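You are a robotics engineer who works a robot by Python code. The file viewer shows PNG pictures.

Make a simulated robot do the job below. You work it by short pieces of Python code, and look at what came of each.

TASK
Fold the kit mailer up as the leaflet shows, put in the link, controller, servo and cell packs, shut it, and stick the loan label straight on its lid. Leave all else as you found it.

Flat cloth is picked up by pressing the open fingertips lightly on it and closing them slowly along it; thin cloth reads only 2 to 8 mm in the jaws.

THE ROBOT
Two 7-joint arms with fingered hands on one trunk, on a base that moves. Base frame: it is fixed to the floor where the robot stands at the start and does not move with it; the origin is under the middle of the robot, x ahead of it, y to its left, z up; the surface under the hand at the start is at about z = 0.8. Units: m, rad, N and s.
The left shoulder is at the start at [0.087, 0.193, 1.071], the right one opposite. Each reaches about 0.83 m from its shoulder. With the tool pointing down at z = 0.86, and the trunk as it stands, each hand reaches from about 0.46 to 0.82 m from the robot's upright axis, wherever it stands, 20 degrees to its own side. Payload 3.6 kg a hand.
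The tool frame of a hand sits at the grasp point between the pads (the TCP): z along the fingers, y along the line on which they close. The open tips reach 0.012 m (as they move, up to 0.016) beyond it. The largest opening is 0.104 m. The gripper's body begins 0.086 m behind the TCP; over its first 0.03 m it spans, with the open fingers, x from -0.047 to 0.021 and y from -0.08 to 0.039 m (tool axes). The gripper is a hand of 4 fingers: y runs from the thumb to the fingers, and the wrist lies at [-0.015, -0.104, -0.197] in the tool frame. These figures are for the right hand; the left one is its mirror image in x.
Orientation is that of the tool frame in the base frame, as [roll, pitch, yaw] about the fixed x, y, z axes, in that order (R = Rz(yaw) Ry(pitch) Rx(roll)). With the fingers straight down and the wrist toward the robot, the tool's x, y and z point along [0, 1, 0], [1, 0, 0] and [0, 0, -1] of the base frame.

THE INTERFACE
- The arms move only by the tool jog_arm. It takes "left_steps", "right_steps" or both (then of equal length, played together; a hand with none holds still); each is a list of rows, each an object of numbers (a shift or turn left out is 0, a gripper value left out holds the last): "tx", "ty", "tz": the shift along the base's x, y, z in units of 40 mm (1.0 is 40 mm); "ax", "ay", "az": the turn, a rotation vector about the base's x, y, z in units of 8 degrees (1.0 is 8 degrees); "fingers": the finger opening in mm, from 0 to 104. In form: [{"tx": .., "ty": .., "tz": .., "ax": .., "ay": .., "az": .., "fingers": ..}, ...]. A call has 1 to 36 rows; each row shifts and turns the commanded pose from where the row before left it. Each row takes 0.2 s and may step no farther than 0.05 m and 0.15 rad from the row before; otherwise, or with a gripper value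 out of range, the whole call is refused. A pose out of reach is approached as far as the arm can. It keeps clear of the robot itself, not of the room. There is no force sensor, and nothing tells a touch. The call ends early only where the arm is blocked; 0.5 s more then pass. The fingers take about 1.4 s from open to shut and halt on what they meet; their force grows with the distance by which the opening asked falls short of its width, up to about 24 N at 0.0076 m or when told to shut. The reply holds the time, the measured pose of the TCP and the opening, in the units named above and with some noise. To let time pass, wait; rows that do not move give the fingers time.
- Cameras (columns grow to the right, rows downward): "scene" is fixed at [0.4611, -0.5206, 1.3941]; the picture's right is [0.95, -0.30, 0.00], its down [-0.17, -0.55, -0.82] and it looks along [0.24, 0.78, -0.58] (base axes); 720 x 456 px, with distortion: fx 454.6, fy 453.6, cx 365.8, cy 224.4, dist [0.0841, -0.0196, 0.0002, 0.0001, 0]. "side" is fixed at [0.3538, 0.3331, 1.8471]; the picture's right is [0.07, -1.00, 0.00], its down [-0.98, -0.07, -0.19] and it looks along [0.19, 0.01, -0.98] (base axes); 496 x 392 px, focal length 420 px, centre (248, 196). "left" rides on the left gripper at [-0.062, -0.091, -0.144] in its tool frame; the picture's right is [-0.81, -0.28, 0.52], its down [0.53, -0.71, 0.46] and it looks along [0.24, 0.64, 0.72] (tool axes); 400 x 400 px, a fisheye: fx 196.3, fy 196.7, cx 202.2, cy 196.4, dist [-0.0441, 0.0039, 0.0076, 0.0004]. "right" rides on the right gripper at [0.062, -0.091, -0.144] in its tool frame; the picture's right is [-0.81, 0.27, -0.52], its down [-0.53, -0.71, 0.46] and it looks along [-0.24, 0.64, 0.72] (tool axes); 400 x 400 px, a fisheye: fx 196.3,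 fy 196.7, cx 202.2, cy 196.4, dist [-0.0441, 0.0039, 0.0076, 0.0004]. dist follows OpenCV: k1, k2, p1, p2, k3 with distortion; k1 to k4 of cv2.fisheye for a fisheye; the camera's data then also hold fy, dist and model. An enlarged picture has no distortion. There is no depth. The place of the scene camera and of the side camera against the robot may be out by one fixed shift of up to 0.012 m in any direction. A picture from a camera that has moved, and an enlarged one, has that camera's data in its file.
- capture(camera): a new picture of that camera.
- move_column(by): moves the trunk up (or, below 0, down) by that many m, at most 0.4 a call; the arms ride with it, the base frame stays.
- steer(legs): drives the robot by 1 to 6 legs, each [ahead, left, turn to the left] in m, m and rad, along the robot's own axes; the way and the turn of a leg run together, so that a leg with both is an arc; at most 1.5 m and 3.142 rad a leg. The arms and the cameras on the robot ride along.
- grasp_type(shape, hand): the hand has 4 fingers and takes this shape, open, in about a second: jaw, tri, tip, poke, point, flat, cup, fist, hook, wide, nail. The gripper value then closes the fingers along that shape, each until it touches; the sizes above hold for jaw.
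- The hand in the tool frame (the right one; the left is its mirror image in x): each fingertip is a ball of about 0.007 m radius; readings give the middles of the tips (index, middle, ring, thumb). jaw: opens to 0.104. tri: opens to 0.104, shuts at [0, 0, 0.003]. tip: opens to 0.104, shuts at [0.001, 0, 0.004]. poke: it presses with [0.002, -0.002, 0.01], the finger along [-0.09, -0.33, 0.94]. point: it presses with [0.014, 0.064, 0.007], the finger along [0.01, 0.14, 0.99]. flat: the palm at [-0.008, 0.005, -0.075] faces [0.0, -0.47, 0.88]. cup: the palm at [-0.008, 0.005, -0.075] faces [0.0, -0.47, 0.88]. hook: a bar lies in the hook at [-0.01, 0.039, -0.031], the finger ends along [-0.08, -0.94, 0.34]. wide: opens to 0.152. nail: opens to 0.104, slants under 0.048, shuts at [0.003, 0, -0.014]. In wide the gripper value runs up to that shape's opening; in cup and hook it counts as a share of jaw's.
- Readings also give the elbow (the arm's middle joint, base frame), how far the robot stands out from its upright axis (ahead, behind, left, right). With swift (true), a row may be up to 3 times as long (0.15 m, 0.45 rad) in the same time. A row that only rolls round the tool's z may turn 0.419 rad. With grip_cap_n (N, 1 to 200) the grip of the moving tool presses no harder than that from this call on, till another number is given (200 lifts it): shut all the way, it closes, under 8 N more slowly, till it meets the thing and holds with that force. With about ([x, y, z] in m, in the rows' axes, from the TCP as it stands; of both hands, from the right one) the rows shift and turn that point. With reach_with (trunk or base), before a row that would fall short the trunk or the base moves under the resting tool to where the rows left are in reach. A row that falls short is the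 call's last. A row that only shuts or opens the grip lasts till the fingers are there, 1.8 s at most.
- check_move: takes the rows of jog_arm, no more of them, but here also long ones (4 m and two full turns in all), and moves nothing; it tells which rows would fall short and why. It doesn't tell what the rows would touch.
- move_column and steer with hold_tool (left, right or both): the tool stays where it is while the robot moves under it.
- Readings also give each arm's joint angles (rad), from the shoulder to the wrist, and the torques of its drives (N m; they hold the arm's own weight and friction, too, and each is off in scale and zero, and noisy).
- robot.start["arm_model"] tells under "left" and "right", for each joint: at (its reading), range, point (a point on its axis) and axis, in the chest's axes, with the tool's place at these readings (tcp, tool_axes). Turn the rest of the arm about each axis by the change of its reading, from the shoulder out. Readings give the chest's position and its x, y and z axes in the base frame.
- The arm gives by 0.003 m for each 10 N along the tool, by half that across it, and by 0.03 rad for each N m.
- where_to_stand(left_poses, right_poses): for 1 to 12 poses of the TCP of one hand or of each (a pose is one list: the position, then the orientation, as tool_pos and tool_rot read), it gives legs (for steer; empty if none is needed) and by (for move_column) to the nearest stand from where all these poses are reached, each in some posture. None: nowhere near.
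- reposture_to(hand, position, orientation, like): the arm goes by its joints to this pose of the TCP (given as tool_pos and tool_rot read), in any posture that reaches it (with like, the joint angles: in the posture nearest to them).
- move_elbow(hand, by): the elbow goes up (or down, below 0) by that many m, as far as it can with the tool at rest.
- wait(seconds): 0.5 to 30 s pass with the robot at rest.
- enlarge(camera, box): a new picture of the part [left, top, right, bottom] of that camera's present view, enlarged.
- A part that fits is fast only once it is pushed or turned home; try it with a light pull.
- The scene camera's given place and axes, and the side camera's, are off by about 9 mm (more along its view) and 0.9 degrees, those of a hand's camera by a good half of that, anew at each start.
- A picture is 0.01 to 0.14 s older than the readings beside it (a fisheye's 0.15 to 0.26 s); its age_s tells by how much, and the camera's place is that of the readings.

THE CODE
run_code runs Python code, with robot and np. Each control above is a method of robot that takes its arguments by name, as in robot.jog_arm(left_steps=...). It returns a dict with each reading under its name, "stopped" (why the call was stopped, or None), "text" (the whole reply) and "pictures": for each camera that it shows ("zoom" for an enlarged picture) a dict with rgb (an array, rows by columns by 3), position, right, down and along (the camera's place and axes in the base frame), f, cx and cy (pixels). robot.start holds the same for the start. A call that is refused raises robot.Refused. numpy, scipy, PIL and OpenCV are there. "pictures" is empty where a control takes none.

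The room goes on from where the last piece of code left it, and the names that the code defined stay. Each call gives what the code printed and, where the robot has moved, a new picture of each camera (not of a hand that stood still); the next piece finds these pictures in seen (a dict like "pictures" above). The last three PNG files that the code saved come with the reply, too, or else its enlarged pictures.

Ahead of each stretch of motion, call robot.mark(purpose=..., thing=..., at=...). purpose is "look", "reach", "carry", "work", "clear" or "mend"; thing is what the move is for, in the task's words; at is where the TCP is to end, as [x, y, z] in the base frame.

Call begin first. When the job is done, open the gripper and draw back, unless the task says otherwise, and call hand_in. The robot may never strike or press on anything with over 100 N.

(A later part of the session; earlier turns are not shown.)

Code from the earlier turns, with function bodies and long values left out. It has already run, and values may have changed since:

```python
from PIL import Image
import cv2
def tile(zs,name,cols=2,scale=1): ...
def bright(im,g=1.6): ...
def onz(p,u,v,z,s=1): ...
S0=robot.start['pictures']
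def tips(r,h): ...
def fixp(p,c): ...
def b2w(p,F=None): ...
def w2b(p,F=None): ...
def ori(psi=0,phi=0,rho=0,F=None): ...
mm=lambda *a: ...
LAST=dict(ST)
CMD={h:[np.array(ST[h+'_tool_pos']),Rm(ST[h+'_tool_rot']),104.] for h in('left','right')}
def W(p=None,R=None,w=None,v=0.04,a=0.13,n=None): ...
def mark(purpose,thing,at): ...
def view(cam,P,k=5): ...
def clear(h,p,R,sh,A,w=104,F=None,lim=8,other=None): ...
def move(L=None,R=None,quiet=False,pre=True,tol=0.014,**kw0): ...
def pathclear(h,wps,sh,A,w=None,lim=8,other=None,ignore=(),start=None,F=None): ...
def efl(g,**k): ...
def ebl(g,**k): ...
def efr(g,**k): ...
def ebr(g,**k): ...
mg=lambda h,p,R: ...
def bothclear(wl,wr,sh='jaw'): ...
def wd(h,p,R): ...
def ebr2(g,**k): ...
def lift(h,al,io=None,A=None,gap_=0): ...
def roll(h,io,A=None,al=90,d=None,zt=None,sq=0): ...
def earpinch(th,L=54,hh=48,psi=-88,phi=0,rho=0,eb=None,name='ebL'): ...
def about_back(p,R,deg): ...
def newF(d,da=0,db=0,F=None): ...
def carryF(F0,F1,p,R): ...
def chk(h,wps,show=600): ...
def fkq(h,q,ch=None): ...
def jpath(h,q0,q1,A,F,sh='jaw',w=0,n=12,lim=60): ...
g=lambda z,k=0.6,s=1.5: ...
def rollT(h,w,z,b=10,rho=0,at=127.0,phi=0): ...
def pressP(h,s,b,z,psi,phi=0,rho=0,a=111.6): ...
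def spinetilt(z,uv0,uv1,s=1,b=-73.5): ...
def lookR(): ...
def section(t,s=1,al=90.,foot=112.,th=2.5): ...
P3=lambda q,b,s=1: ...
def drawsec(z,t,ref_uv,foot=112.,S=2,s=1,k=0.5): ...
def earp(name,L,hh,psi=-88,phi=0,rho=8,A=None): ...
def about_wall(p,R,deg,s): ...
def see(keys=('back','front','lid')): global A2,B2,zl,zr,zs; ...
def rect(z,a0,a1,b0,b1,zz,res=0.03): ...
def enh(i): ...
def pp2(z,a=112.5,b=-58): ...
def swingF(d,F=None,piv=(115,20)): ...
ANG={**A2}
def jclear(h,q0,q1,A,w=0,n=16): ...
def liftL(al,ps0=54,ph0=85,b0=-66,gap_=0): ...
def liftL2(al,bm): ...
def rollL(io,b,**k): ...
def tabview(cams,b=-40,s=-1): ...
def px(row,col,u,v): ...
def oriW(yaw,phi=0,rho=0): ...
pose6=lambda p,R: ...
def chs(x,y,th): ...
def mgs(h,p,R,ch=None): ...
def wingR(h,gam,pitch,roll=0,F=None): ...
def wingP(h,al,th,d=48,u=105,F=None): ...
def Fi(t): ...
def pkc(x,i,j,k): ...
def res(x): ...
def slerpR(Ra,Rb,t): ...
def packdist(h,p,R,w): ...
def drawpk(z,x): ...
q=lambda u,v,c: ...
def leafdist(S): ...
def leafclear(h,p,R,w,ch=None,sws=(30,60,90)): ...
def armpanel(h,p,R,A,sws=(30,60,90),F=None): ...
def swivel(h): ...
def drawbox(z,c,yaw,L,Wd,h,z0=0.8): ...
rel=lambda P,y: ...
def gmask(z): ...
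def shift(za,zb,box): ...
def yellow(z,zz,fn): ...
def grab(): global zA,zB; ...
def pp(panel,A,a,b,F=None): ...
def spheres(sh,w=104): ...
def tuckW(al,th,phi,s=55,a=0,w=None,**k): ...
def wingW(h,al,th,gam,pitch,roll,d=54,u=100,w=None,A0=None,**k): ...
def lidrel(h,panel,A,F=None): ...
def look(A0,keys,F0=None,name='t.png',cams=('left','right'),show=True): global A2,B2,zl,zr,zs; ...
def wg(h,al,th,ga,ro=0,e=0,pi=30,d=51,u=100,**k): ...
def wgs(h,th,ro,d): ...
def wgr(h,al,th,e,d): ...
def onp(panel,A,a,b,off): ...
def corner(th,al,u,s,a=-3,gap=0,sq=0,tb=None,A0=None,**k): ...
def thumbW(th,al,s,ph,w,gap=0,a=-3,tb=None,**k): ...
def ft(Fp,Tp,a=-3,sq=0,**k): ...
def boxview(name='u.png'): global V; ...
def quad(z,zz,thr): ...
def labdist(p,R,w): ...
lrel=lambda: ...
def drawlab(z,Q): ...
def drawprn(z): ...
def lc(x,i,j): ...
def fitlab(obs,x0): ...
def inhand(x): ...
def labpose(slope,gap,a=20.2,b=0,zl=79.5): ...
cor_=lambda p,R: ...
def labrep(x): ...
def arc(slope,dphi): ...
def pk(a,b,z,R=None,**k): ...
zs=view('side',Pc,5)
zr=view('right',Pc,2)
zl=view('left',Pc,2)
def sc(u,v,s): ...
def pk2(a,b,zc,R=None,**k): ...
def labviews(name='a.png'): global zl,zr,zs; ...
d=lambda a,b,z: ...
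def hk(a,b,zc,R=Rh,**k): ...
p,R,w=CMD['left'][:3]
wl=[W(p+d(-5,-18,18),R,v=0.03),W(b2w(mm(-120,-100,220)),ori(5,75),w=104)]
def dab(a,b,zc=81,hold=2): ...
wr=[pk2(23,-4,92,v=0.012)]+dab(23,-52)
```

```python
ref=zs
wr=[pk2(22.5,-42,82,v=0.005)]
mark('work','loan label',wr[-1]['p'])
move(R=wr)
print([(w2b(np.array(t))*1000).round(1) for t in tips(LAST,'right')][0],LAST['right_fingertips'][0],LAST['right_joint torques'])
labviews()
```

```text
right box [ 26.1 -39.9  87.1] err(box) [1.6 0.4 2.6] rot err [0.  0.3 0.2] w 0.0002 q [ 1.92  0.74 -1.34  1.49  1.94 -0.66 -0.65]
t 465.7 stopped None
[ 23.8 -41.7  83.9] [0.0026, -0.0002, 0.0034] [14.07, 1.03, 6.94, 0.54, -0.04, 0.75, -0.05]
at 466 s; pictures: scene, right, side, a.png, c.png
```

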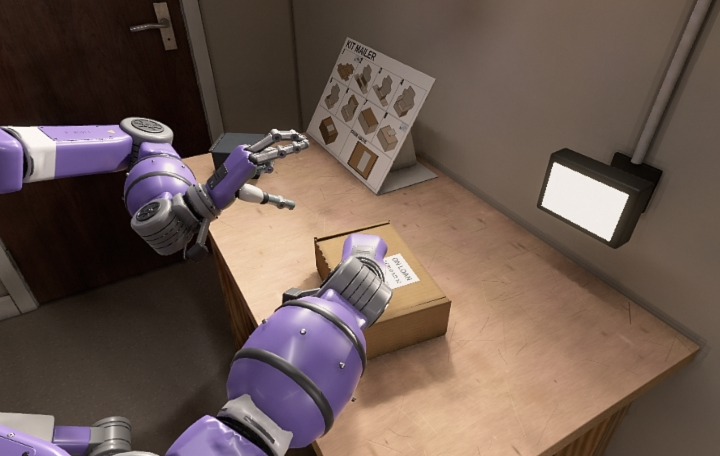

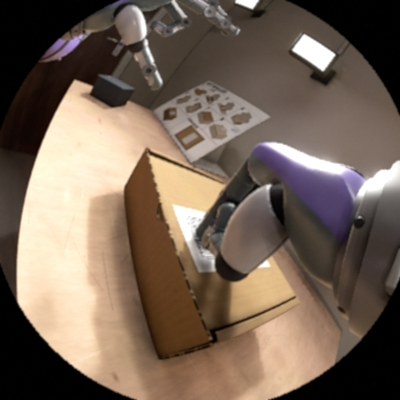

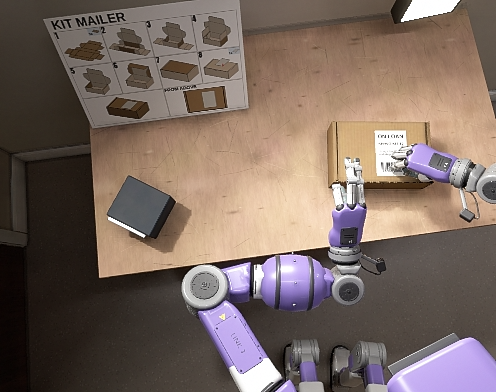

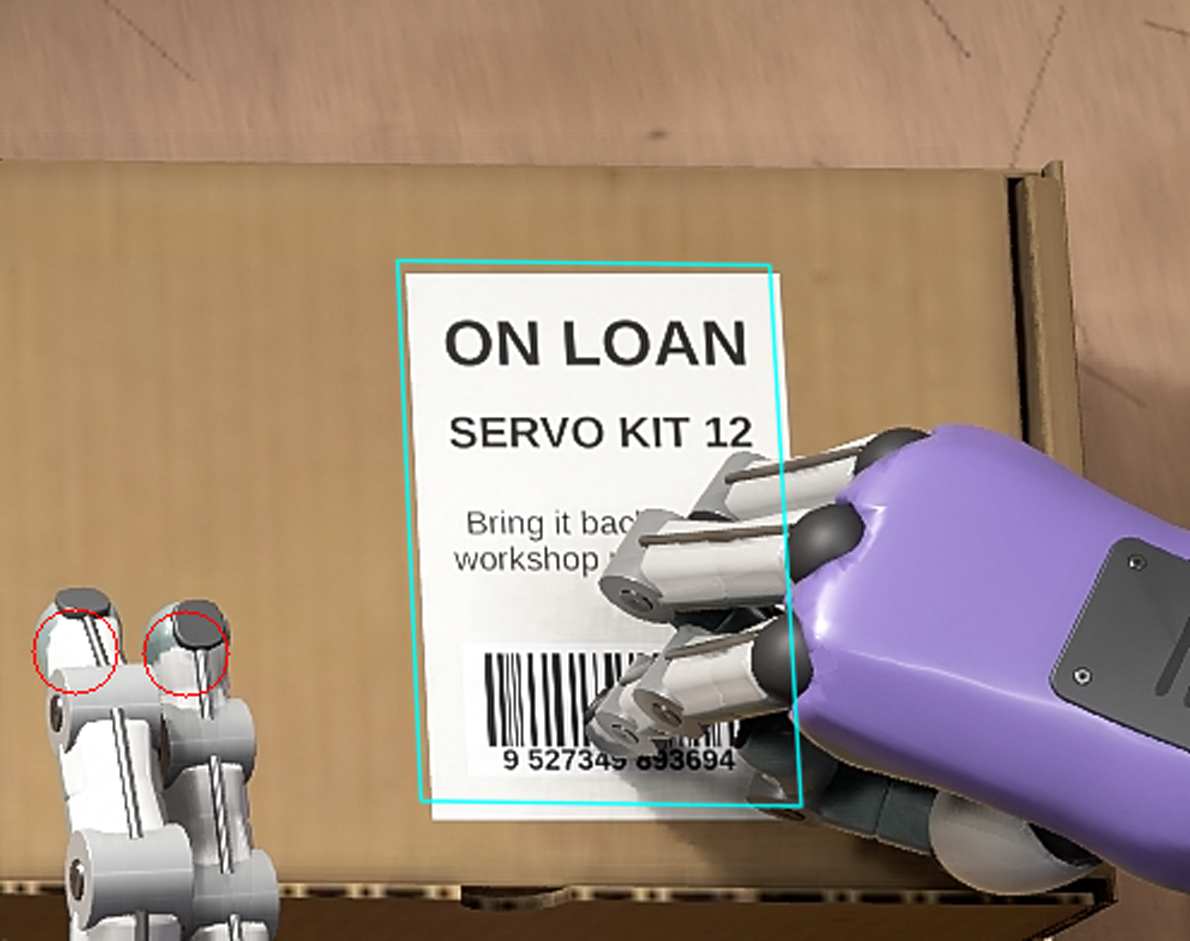

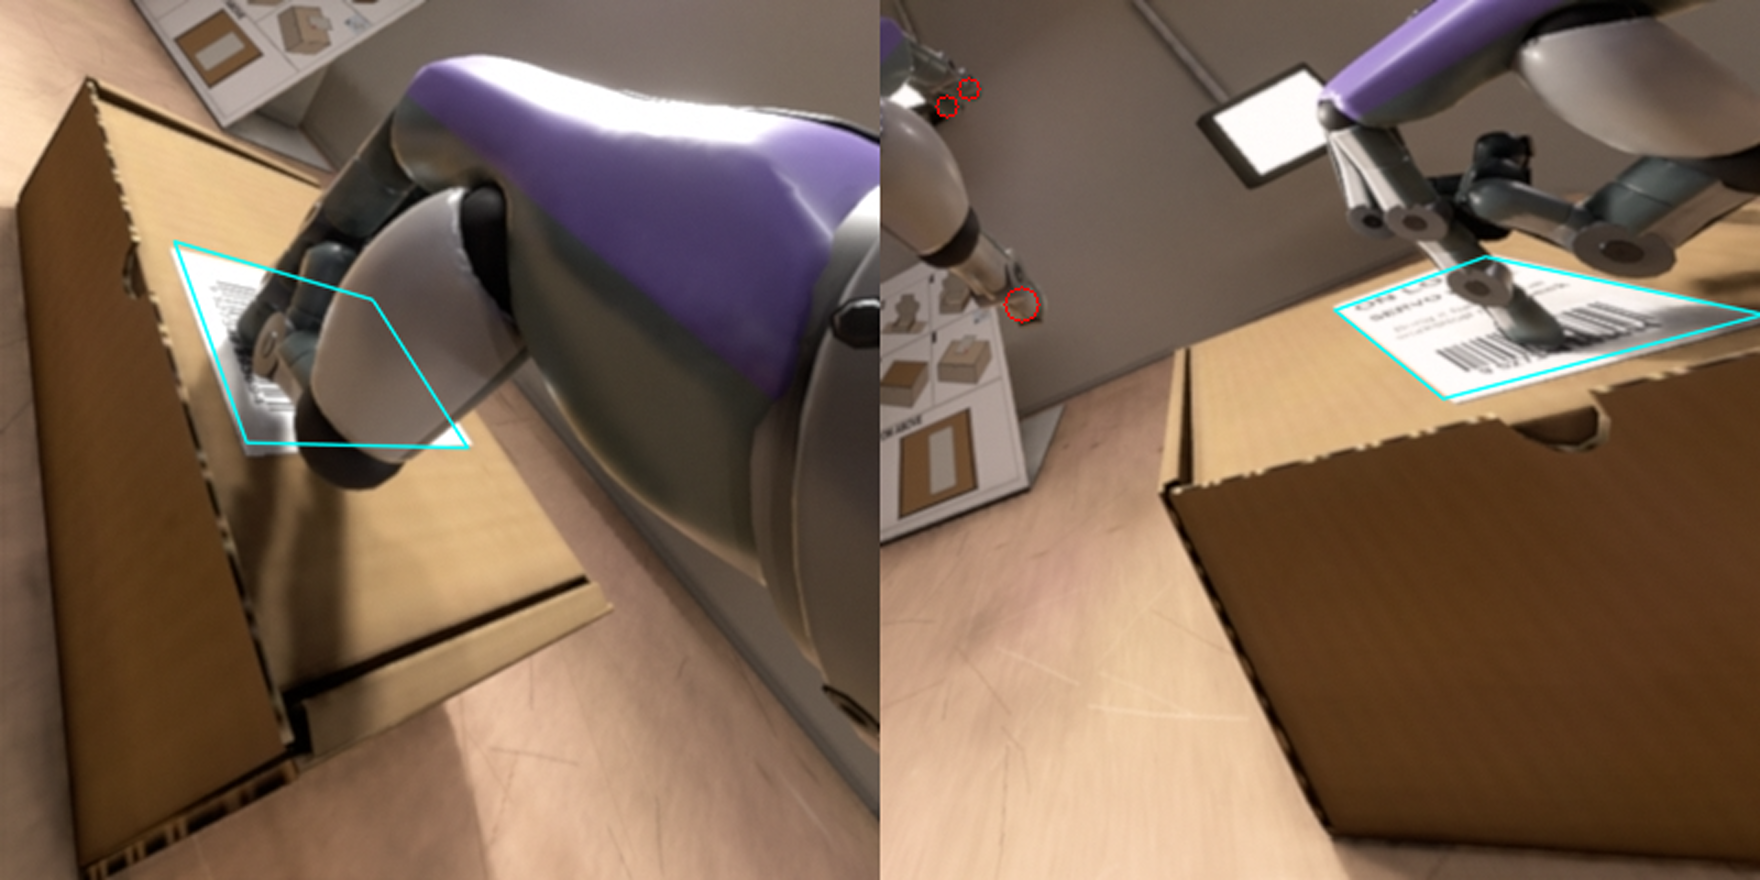

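```python
def rb(a,b,v=0.022): return pk2(a,b,79.8+(b+53)/99*1.4,v=v)
wr=[rb(21,45),rb(-8,45),rb(-8,-53),rb(6,-53),rb(6,20)]
mark('work','loan label',wr[-1]['p'])
move(R=wr)
print([(w2b(np.array(t))*1000).round(1) for t in tips(LAST,'right')][0],LAST['right_fingertips'][0],LAST['right_joint torques'])
labviews()
```

```text
right box [ 8.8 20.  87.8] err(box) [ 0.8 -1.7  4.5] rot err [0.1 0.5 0.2] w 0.0002 q [ 1.93  0.52 -1.27  1.12  2.02 -0.78 -0.83]
t 469.4 stopped None
[10.4 15.8 84.3] [0.0029, -0.0045, 0.0018] [13.41, 1.6, 4.67, 0.52, -0.6, 0.63, -0.13]
at 469 s; pictures: scene, right, side, a.png, c.png
```

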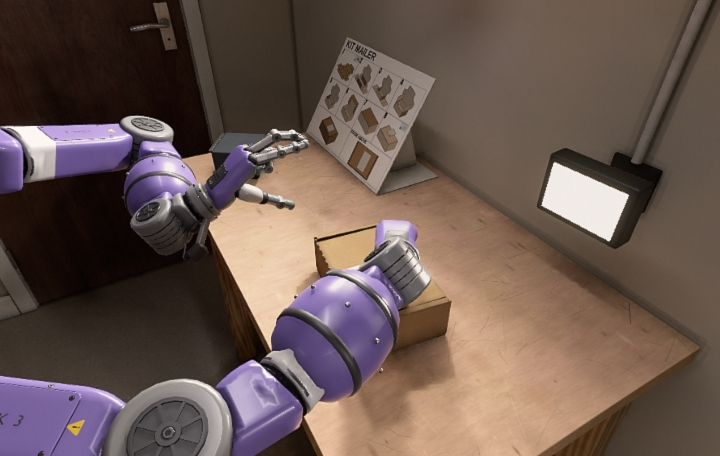

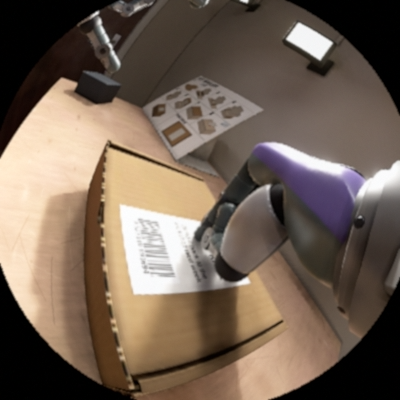

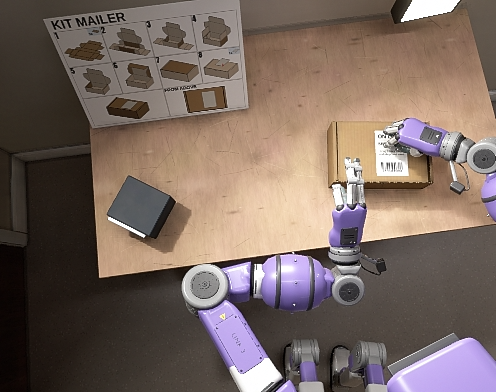

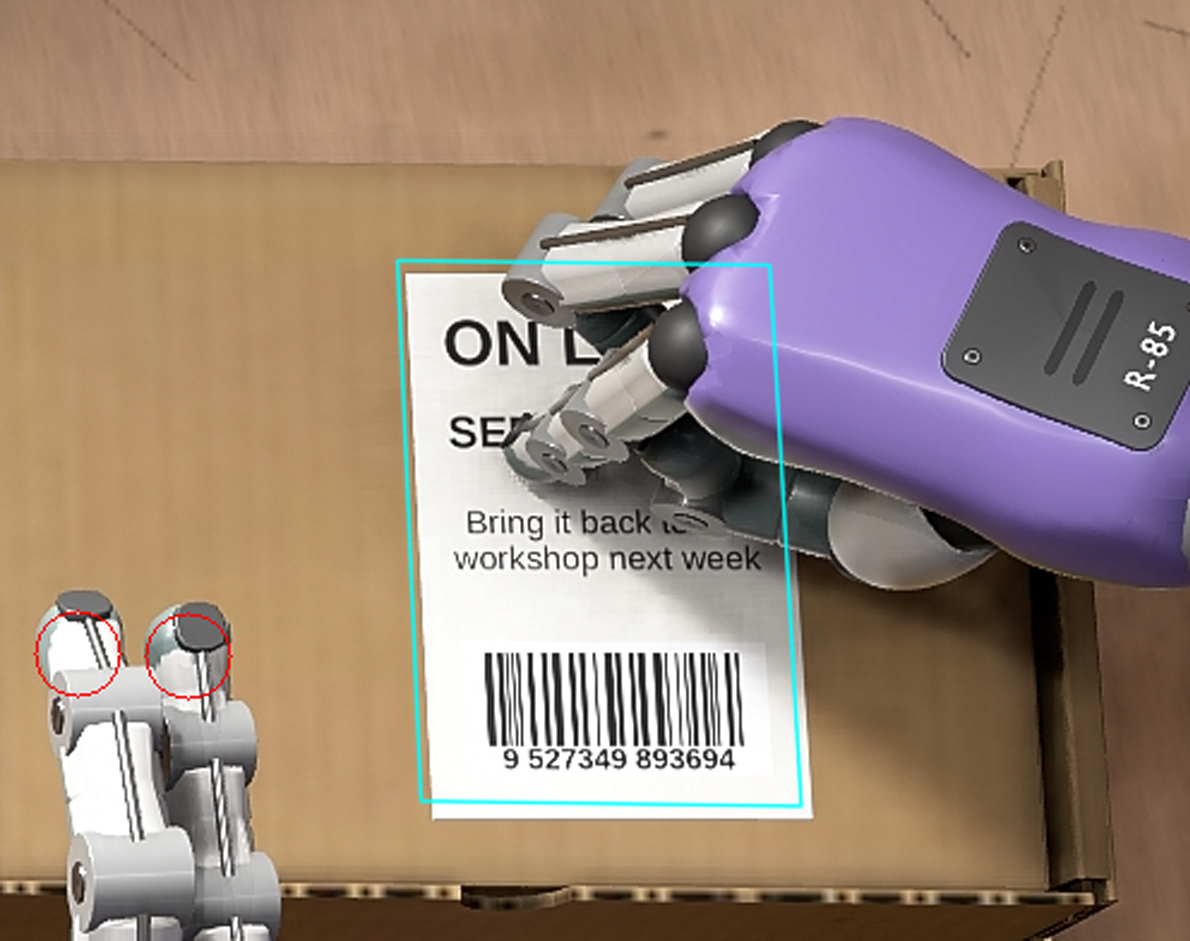

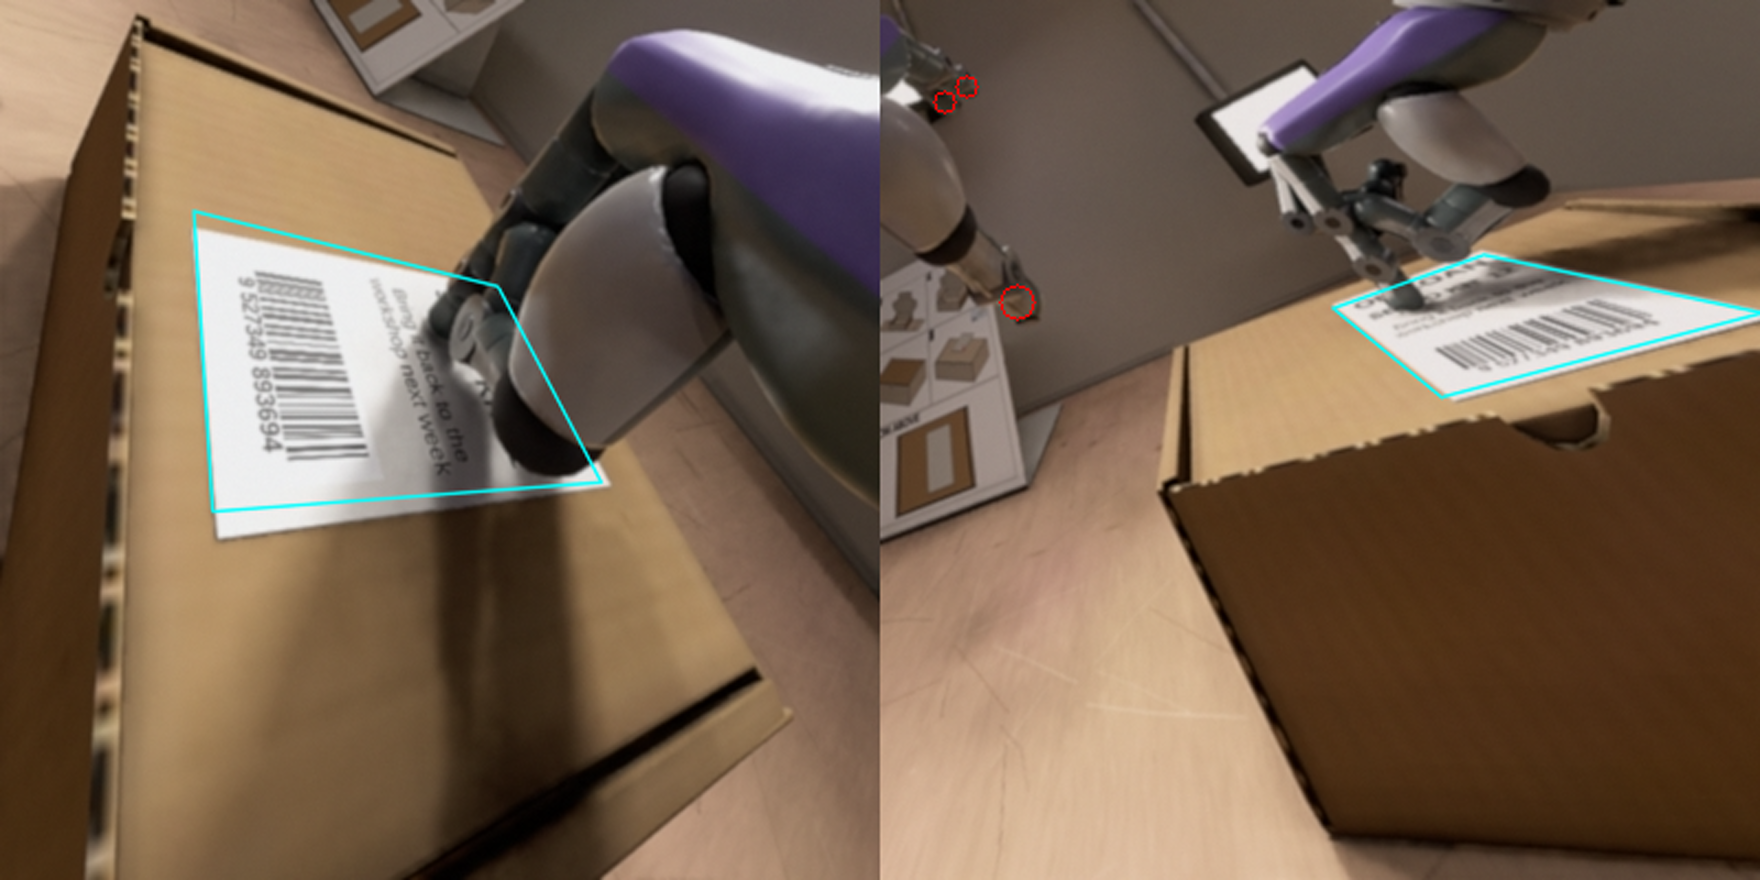

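```python
wr=[rb(8,46),rb(37,47),rb(37,-53),rb(52,-53),rb(52,49)]
mark('work','loan label',wr[-1]['p'])
move(R=wr)
print([(w2b(np.array(t))*1000).round(1) for t in tips(LAST,'right')][0],LAST['right_fingertips'][0],LAST['right_joint torques'])
labviews()
for tgt,Rr in [((190,-110,220),ori(45,35)),((200,-130,200),ori(35,35)),((220,-120,230),ori(30,45))]:
    wr=[pk2(53,47,105),W(b2w(mm(*tgt)),Rr)]
    print(tgt,round(wd('right',wr[-1]['p'],Rr),3),end=' ');chk('right',wr,130)
```

```text
right box [53.2 49.  89.5] err(box) [-0.8 -1.7  5.8] rot err [0.1 0.5 0.2] w 0.0002 q [ 1.94  0.46 -1.2   0.84  2.11 -0.94 -1.05]
t 473.0 stopped None
[56.4 44.8 87.6] [0.0022, -0.0052, -0.0003] [13.5, 0.65, 3.9, 0.03, -0.85, 0.58, -0.3]
(190, -110, 220) 0.396 every row is in reach
right 
(200, -130, 200) 0.349 every row is in reach
right 
(220, -120, 230) 0.344 every row is in reach
right
at 473 s; pictures: scene, right, side, a.png, c.png
```

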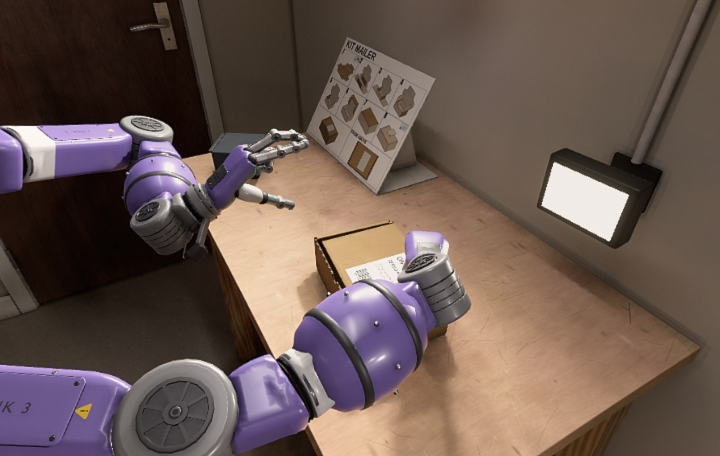

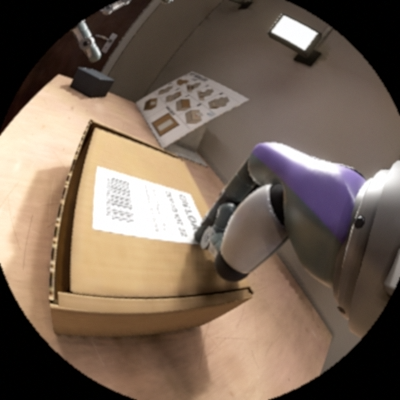

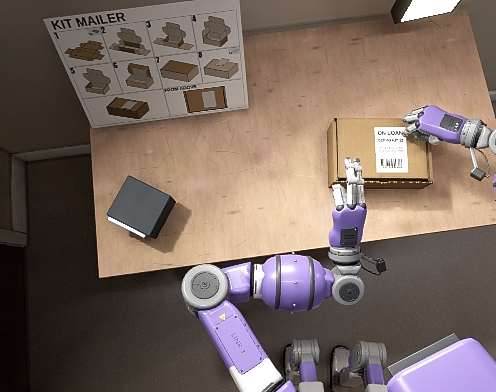

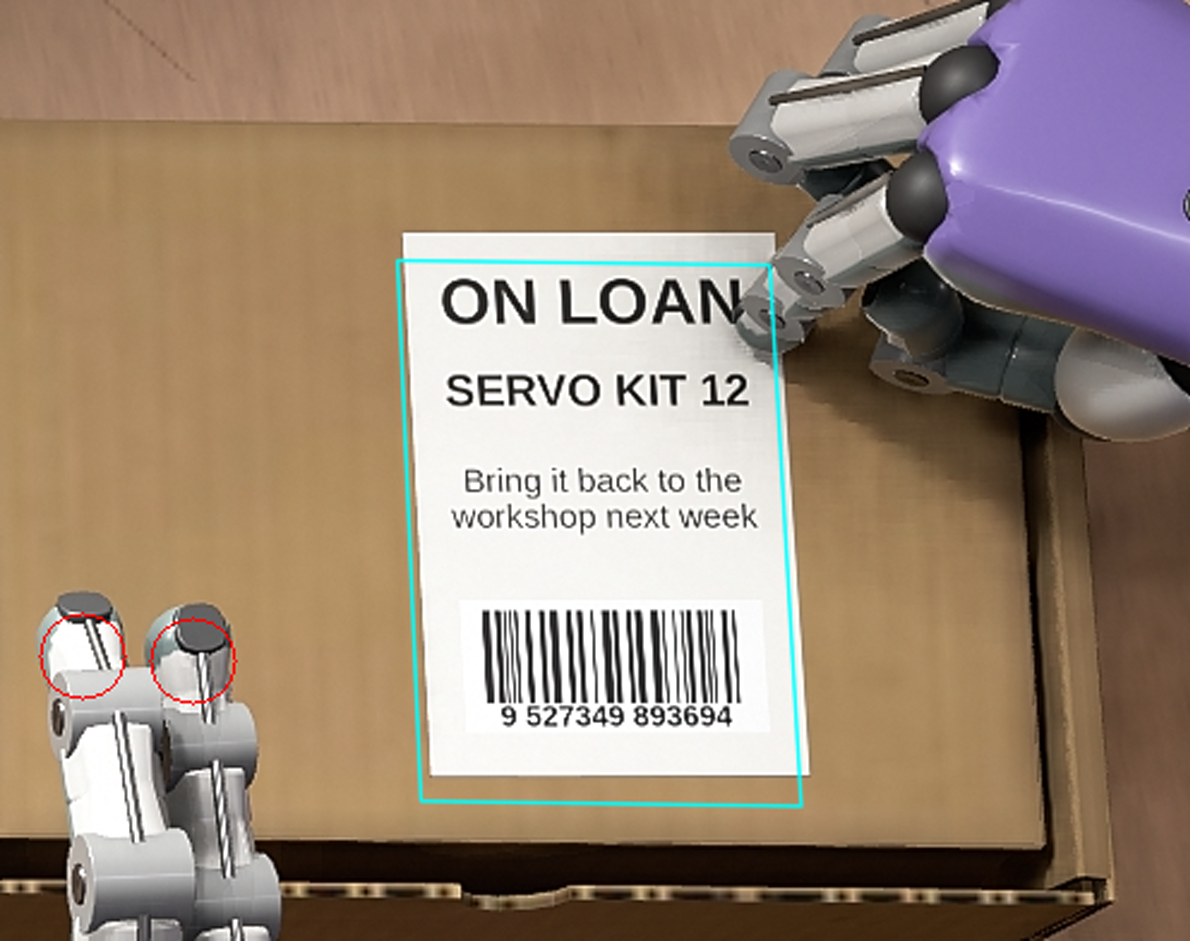

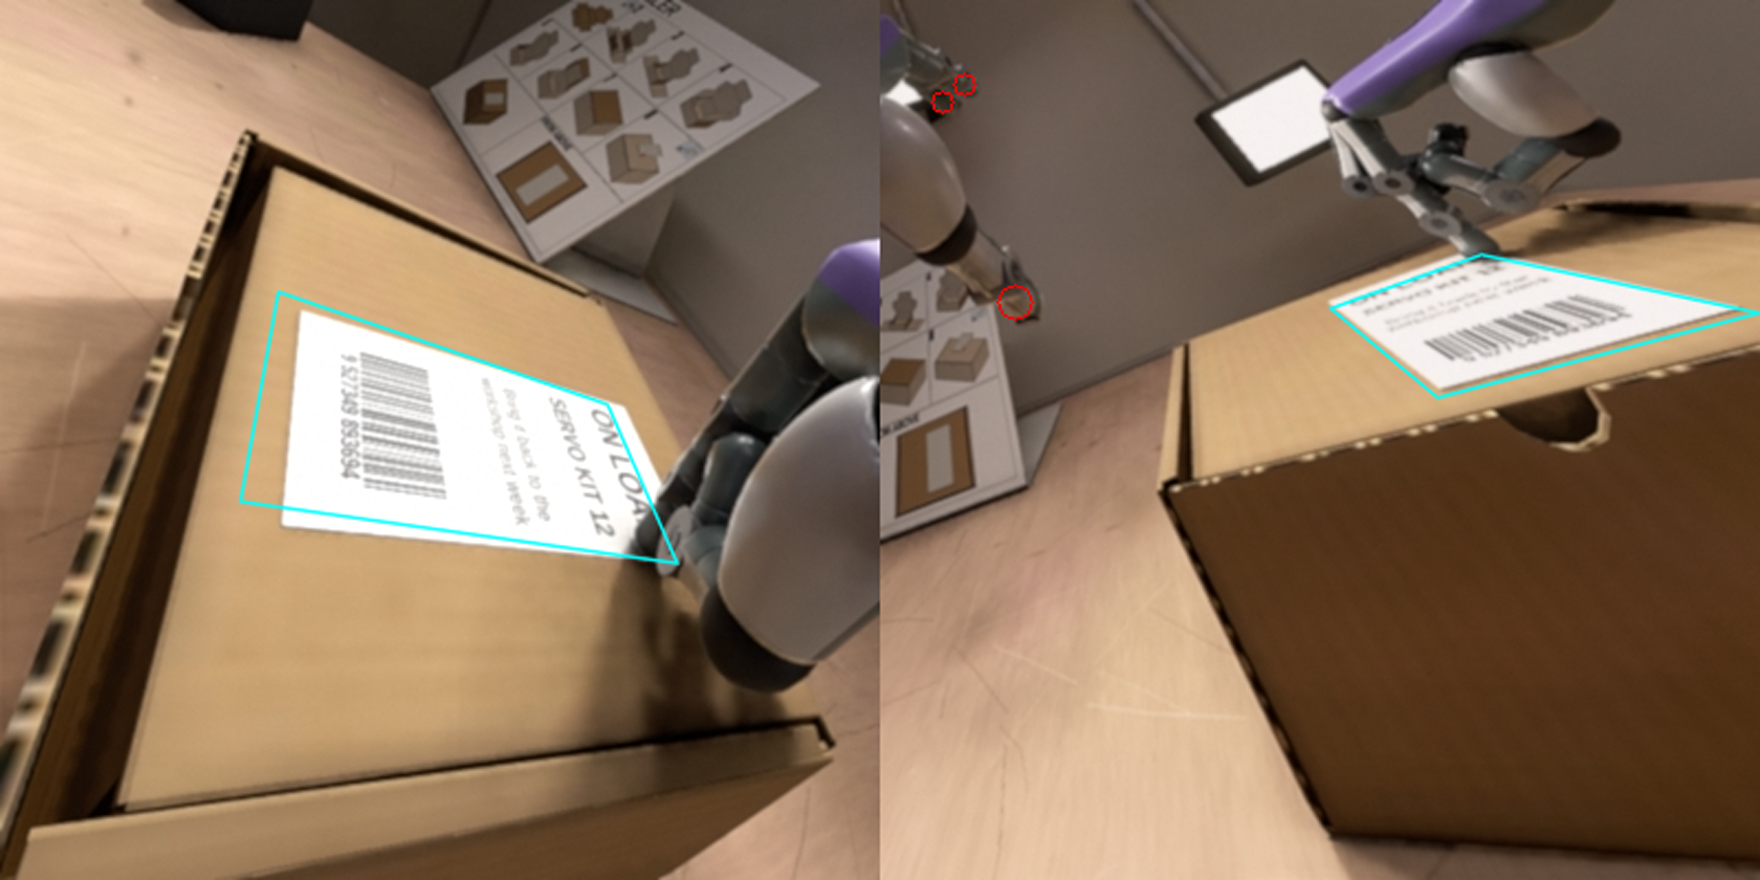

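```python
wr=[pk2(48,27,80.5,v=0.006)]
mark('mend','kit mailer lid',wr[-1]['p'])
move(R=wr)
print([(w2b(np.array(t))*1000).round(1) for t in tips(LAST,'right')][0],LAST['right_fingertips'][0],LAST['right_joint torques'])
labviews()
```

```text
right box [49.7 29.7 89.5] err(box) [-0.4  1.1  6.5] rot err [0.2 0.4 0. ] w 0.0002 q [ 1.93  0.55 -1.25  1.03  2.1  -0.85 -0.96]
t 474.3 stopped None
[49.8 26.8 86.5] [0.0025, -0.0026, 0.0021] [11.41, 2.06, 3.22, 0.93, -0.54, -0.66, -0.04]
at 474 s; pictures: scene, right, side, a.png, c.png
```

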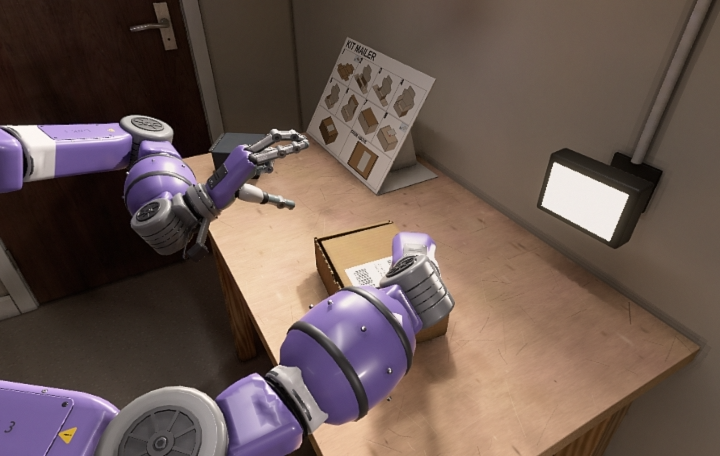

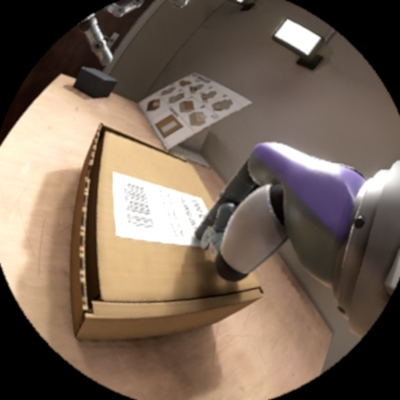

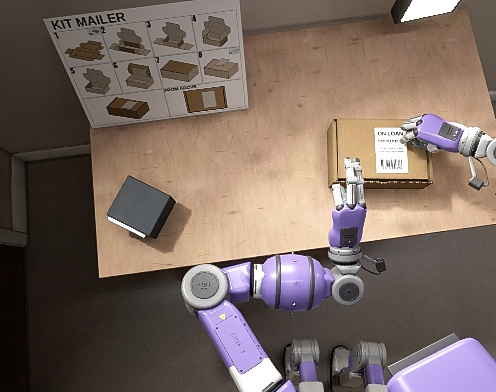

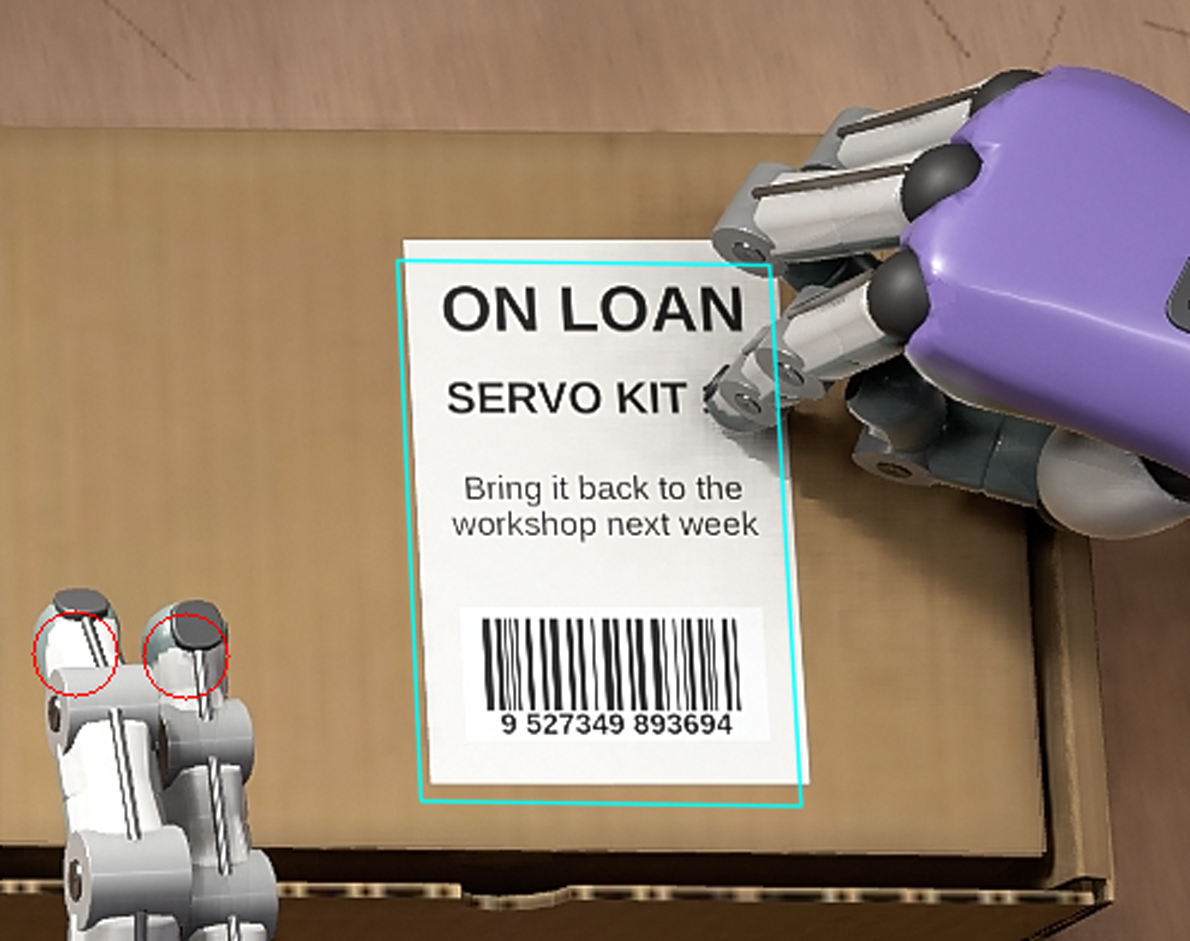

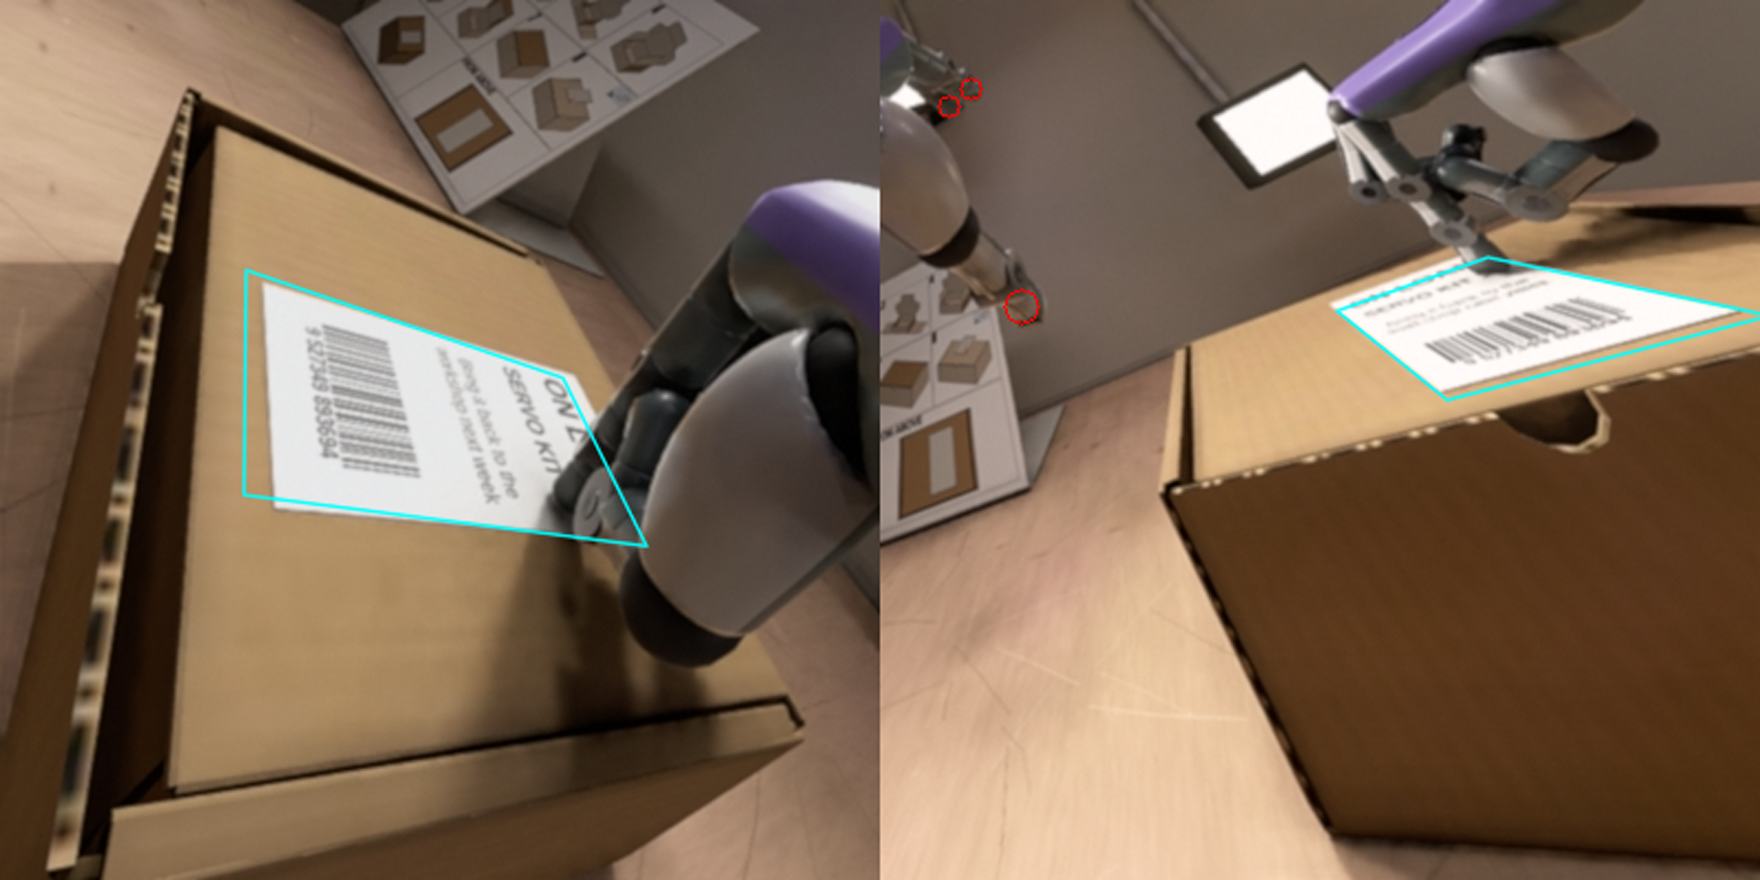

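```python
print(ANG)
A2=dict(ANG)
for psi,phi,zz_ in [(0,58,48),(0,65,55),(8,58,48),(-8,65,55),(10,65,55)]:
    Rl=ori(psi,phi)
    wl=[W(b2w(mm(-30,-120,120)),slerpR(CMD['left'][1],Rl,0.7),w=20),W(b2w(mm(5,-108,zz_+8)),Rl,w=0),W(b2w(mm(8,-94,zz_)),Rl,v=0.008)]
    print(psi,phi,round(wd('left',wl[-1]['p'],Rl),3),end=' ');chk('left',wl,110);print('  ',clear('left',wl[-1]['p'],Rl,'tri',ANG,w=0,lim=14));pathclear('left',wl[:2],'tri',ANG,lim=20)
for psi,phi in [(40,20),(35,22),(45,22)]:
    Rr=ori(psi,phi)
    wr=[pk2(48,30,100),pk2(14,101,98,R=Rr),pk2(14,101,72,R=Rr),pk2(14,80,72,R=Rr)]
    print(psi,phi,round(wd('right',wr[2]['p'],Rr),3),end=' ');chk('right',wr,110)
```

```text
{'back': 90, 'lid': 90, 'wingL': 90, 'wingR': 90, 'ebL': 90, 'ebR': 90, 'front': 90, 'outL': 90, 'tuck': 90, 'efL': 90, 'efR': 90, 'outR': 90, 'inR': 180, 'inL': 180}
0 58 0.399 every row is in reach
left 
   {('front', 0): 2.9, ('front', 1): 2.1, ('front', 3): 11.0, ('front', 10): 10.2, ('front', 11): 6.6, ('lid', 11): 12.6, ('tuck', 0): 6.9, ('tuck', 1): 6.1, ('tuck', 11): 10.6}
left worst {'front': (16.1, (1,), 5)}
0 65 0.409 every row is in reach
left 
   {('front', 0): 3.5, ('front', 1): 2.6, ('front', 3): 10.0, ('front', 10): 12.7, ('front', 11): 9.3, ('lid', 11): 13.4, ('tuck', 0): 7.5, ('tuck', 1): 6.6, ('tuck', 11): 13.3}
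left worst {'front': (16.6, (1,), 5)}
8 58 0.417 every row is in reach
left 
   {('front', 0): 1.7, ('front', 1): 3.4, ('front', 3): 10.9, ('front', 10): 8.9, ('front', 11): 7.9, ('lid', 11): 13.7, ('tuck', 0): 5.7, ('tuck', 1): 7.4, ('tuck', 10): 12.9, ('tuck', 11): 11.9}
left worst {'front': (15.7, (0,), 5), 'tuck': (19.7, (0,), 5)}
-8 65 0.396 every row is in reach
left 
   {('front', 0): 4.9, ('front', 1): 1.5, ('front', 3): 10.1, ('front', 10): 13.9, ('front', 11): 8.0, ('lid', 11): 12.1, ('tuck', 0): 8.9, ('tuck', 1): 5.5, ('tuck', 11): 12.0}
left worst {'front': (15.5, (1,), 5), 'tuck': (19.5, (1,), 5)}
10 65 0.432 every row is in reach
left 
   {('front', 0): 2.0, ('front', 1): 4.2, ('front', 3): 10.0, ('front', 10): 11.0, ('front', 11): 10.9, ('tuck', 0): 6.0, ('tuck', 1): 8.2, ('tuck', 3): 14.0}
left worst {'front': (16.0, (0,), 5)}
40 20 0.573 every row is in reach
right 
35 22 0.56 every row is in reach
right 
45 22 0.58 every row is in reach
right
at 474 s; pictures: scene, side
```

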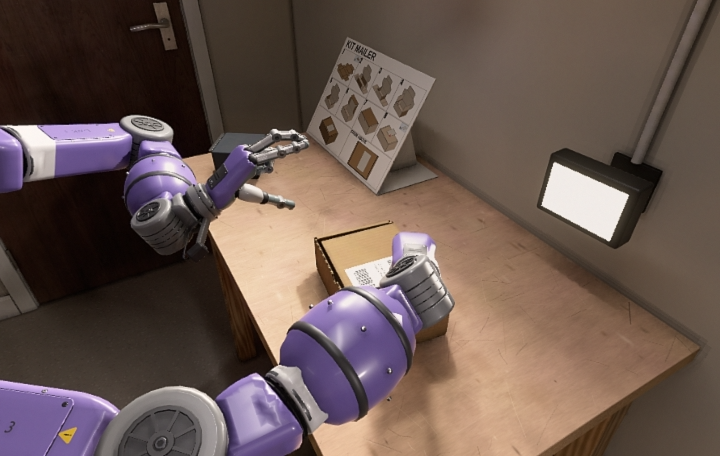

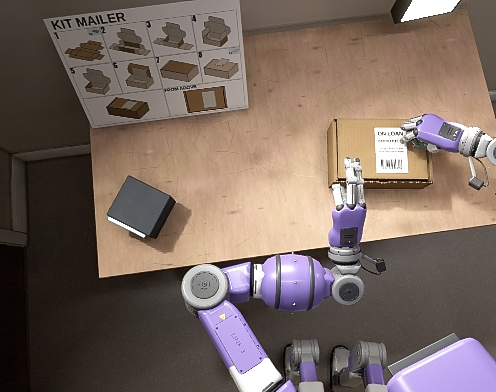

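```python
Rl=ori(3,58);Rr=ori(36,21)
wl=[W(b2w(mm(-30,-120,120)),slerpR(CMD['left'][1],Rl,0.7),w=20),W(b2w(mm(5,-108,58)),Rl,w=0),W(b2w(mm(8,-98,50)),Rl,v=0.007)]
wr=[pk2(48,31,98,v=0.02),pk2(14,102,98,R=Rr,v=0.03),pk2(14,102,73,R=Rr,v=0.0125)]
print(clear('left',wl[-1]['p'],Rl,'tri',ANG,w=0,lim=30))
bothclear(wl,wr,'tri')
for nm,v in dict(wrist=[.015,-.104,-.197],cam=[-.062,-.091,-.144]).items(): print(nm,(w2b(wl[-1]['p']+Rl@np.array(v))*1000).round(0))
zf=view('side',b2w(mm(0,-150,0)),2.5)
print([(w2b(onz(S0f,u,v,0.8))*1000).round(0) for S0f in [fixp(S0['side'],'side')] for u,v in [(250,259),(430,237),(490,230)]])
```

```text
{('front', 0): 6.4, ('front', 1): 6.5, ('front', 3): 15.0, ('front', 10): 13.7, ('front', 11): 11.1, ('front', 13): 24.8, ('lid', 0): 22.7, ('lid', 1): 23.2, ('lid', 10): 18.9, ('lid', 11): 16.1, ('tuck', 0): 10.4, ('tuck', 1): 10.5, ('tuck', 3): 19.0, ('tuck', 10): 17.7, ('tuck', 11): 15.1, ('tuck', 13): 28.8, ('table', 13): 29.2}
hands apart 82
wrist [   5. -321.   66.]
cam [  79. -265.   49.]
[array([-319., -260.,    0.]), array([ 136., -198.,    0.]), array([ 288., -178.,    0.])]
at 474 s; pictures: 1461_zoom.png
```

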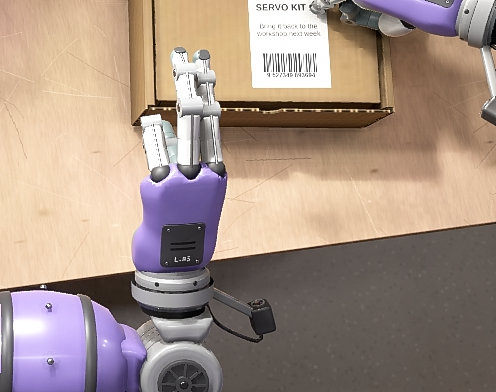

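```python
wl[-1]=W(b2w(mm(8,-96,50)),Rl,v=0.007)
mark('mend','kit mailer lid',wr[-1]['p'])
move(L=wl,R=wr)
print([(w2b(np.array(t))*1000).round(1) for t in tips(LAST,'right')][0],LAST['right_fingertips'][0],LAST['right_joint torques'])
print([(w2b(np.array(t))*1000).round(1) for t in tips(LAST,'left')])
def lidviews():
    global zs,zr,zl
    zs=view('side',b2w(mm(0,0,70)),3.4);zr=view('right',b2w(mm(14,60,75)),2);zl=view('left',b2w(mm(8,-80,55)),2.5)
    Image.fromarray(cv2.resize(zs['rgb'],None,fx=3,fy=3,interpolation=cv2.INTER_CUBIC)).save('a.png')
    tile([zr['rgb'],bright(zl['rgb'])],'c.png',2,2.2)
lidviews()
```

```text
left box [  7.8 -94.1  50.3] err(box) [-0.2  1.9  0.3] rot err [ 0.2  0.  -0.1] w 0.0001 q [ 1.44  0.29 -1.5   1.87  2.34  1.59 -1.63]
right box [ 16.  102.7  75.9] err(box) [-0.4 -0.   0.3] rot err [ 0.  0. -0.] w 0.0002 q [ 2.08  0.36 -1.56  0.91  1.69 -0.5  -0.21]
t 477.3 stopped None
[ 12.9 103.6  73.4] [0.002, 0.0015, 0.0033] [18.81, 0.19, 6.7, 0.24, 0.16, 1.08, 0.04]
[array([ 17.7, -89.6,  49. ]), array([  0.5, -91.6,  49.7]), array([ -14.7, -148.6,   76.2]), array([  8.2, -94. ,  46.9])]
at 478 s; pictures: scene, right, left, side, a.png, c.png
```

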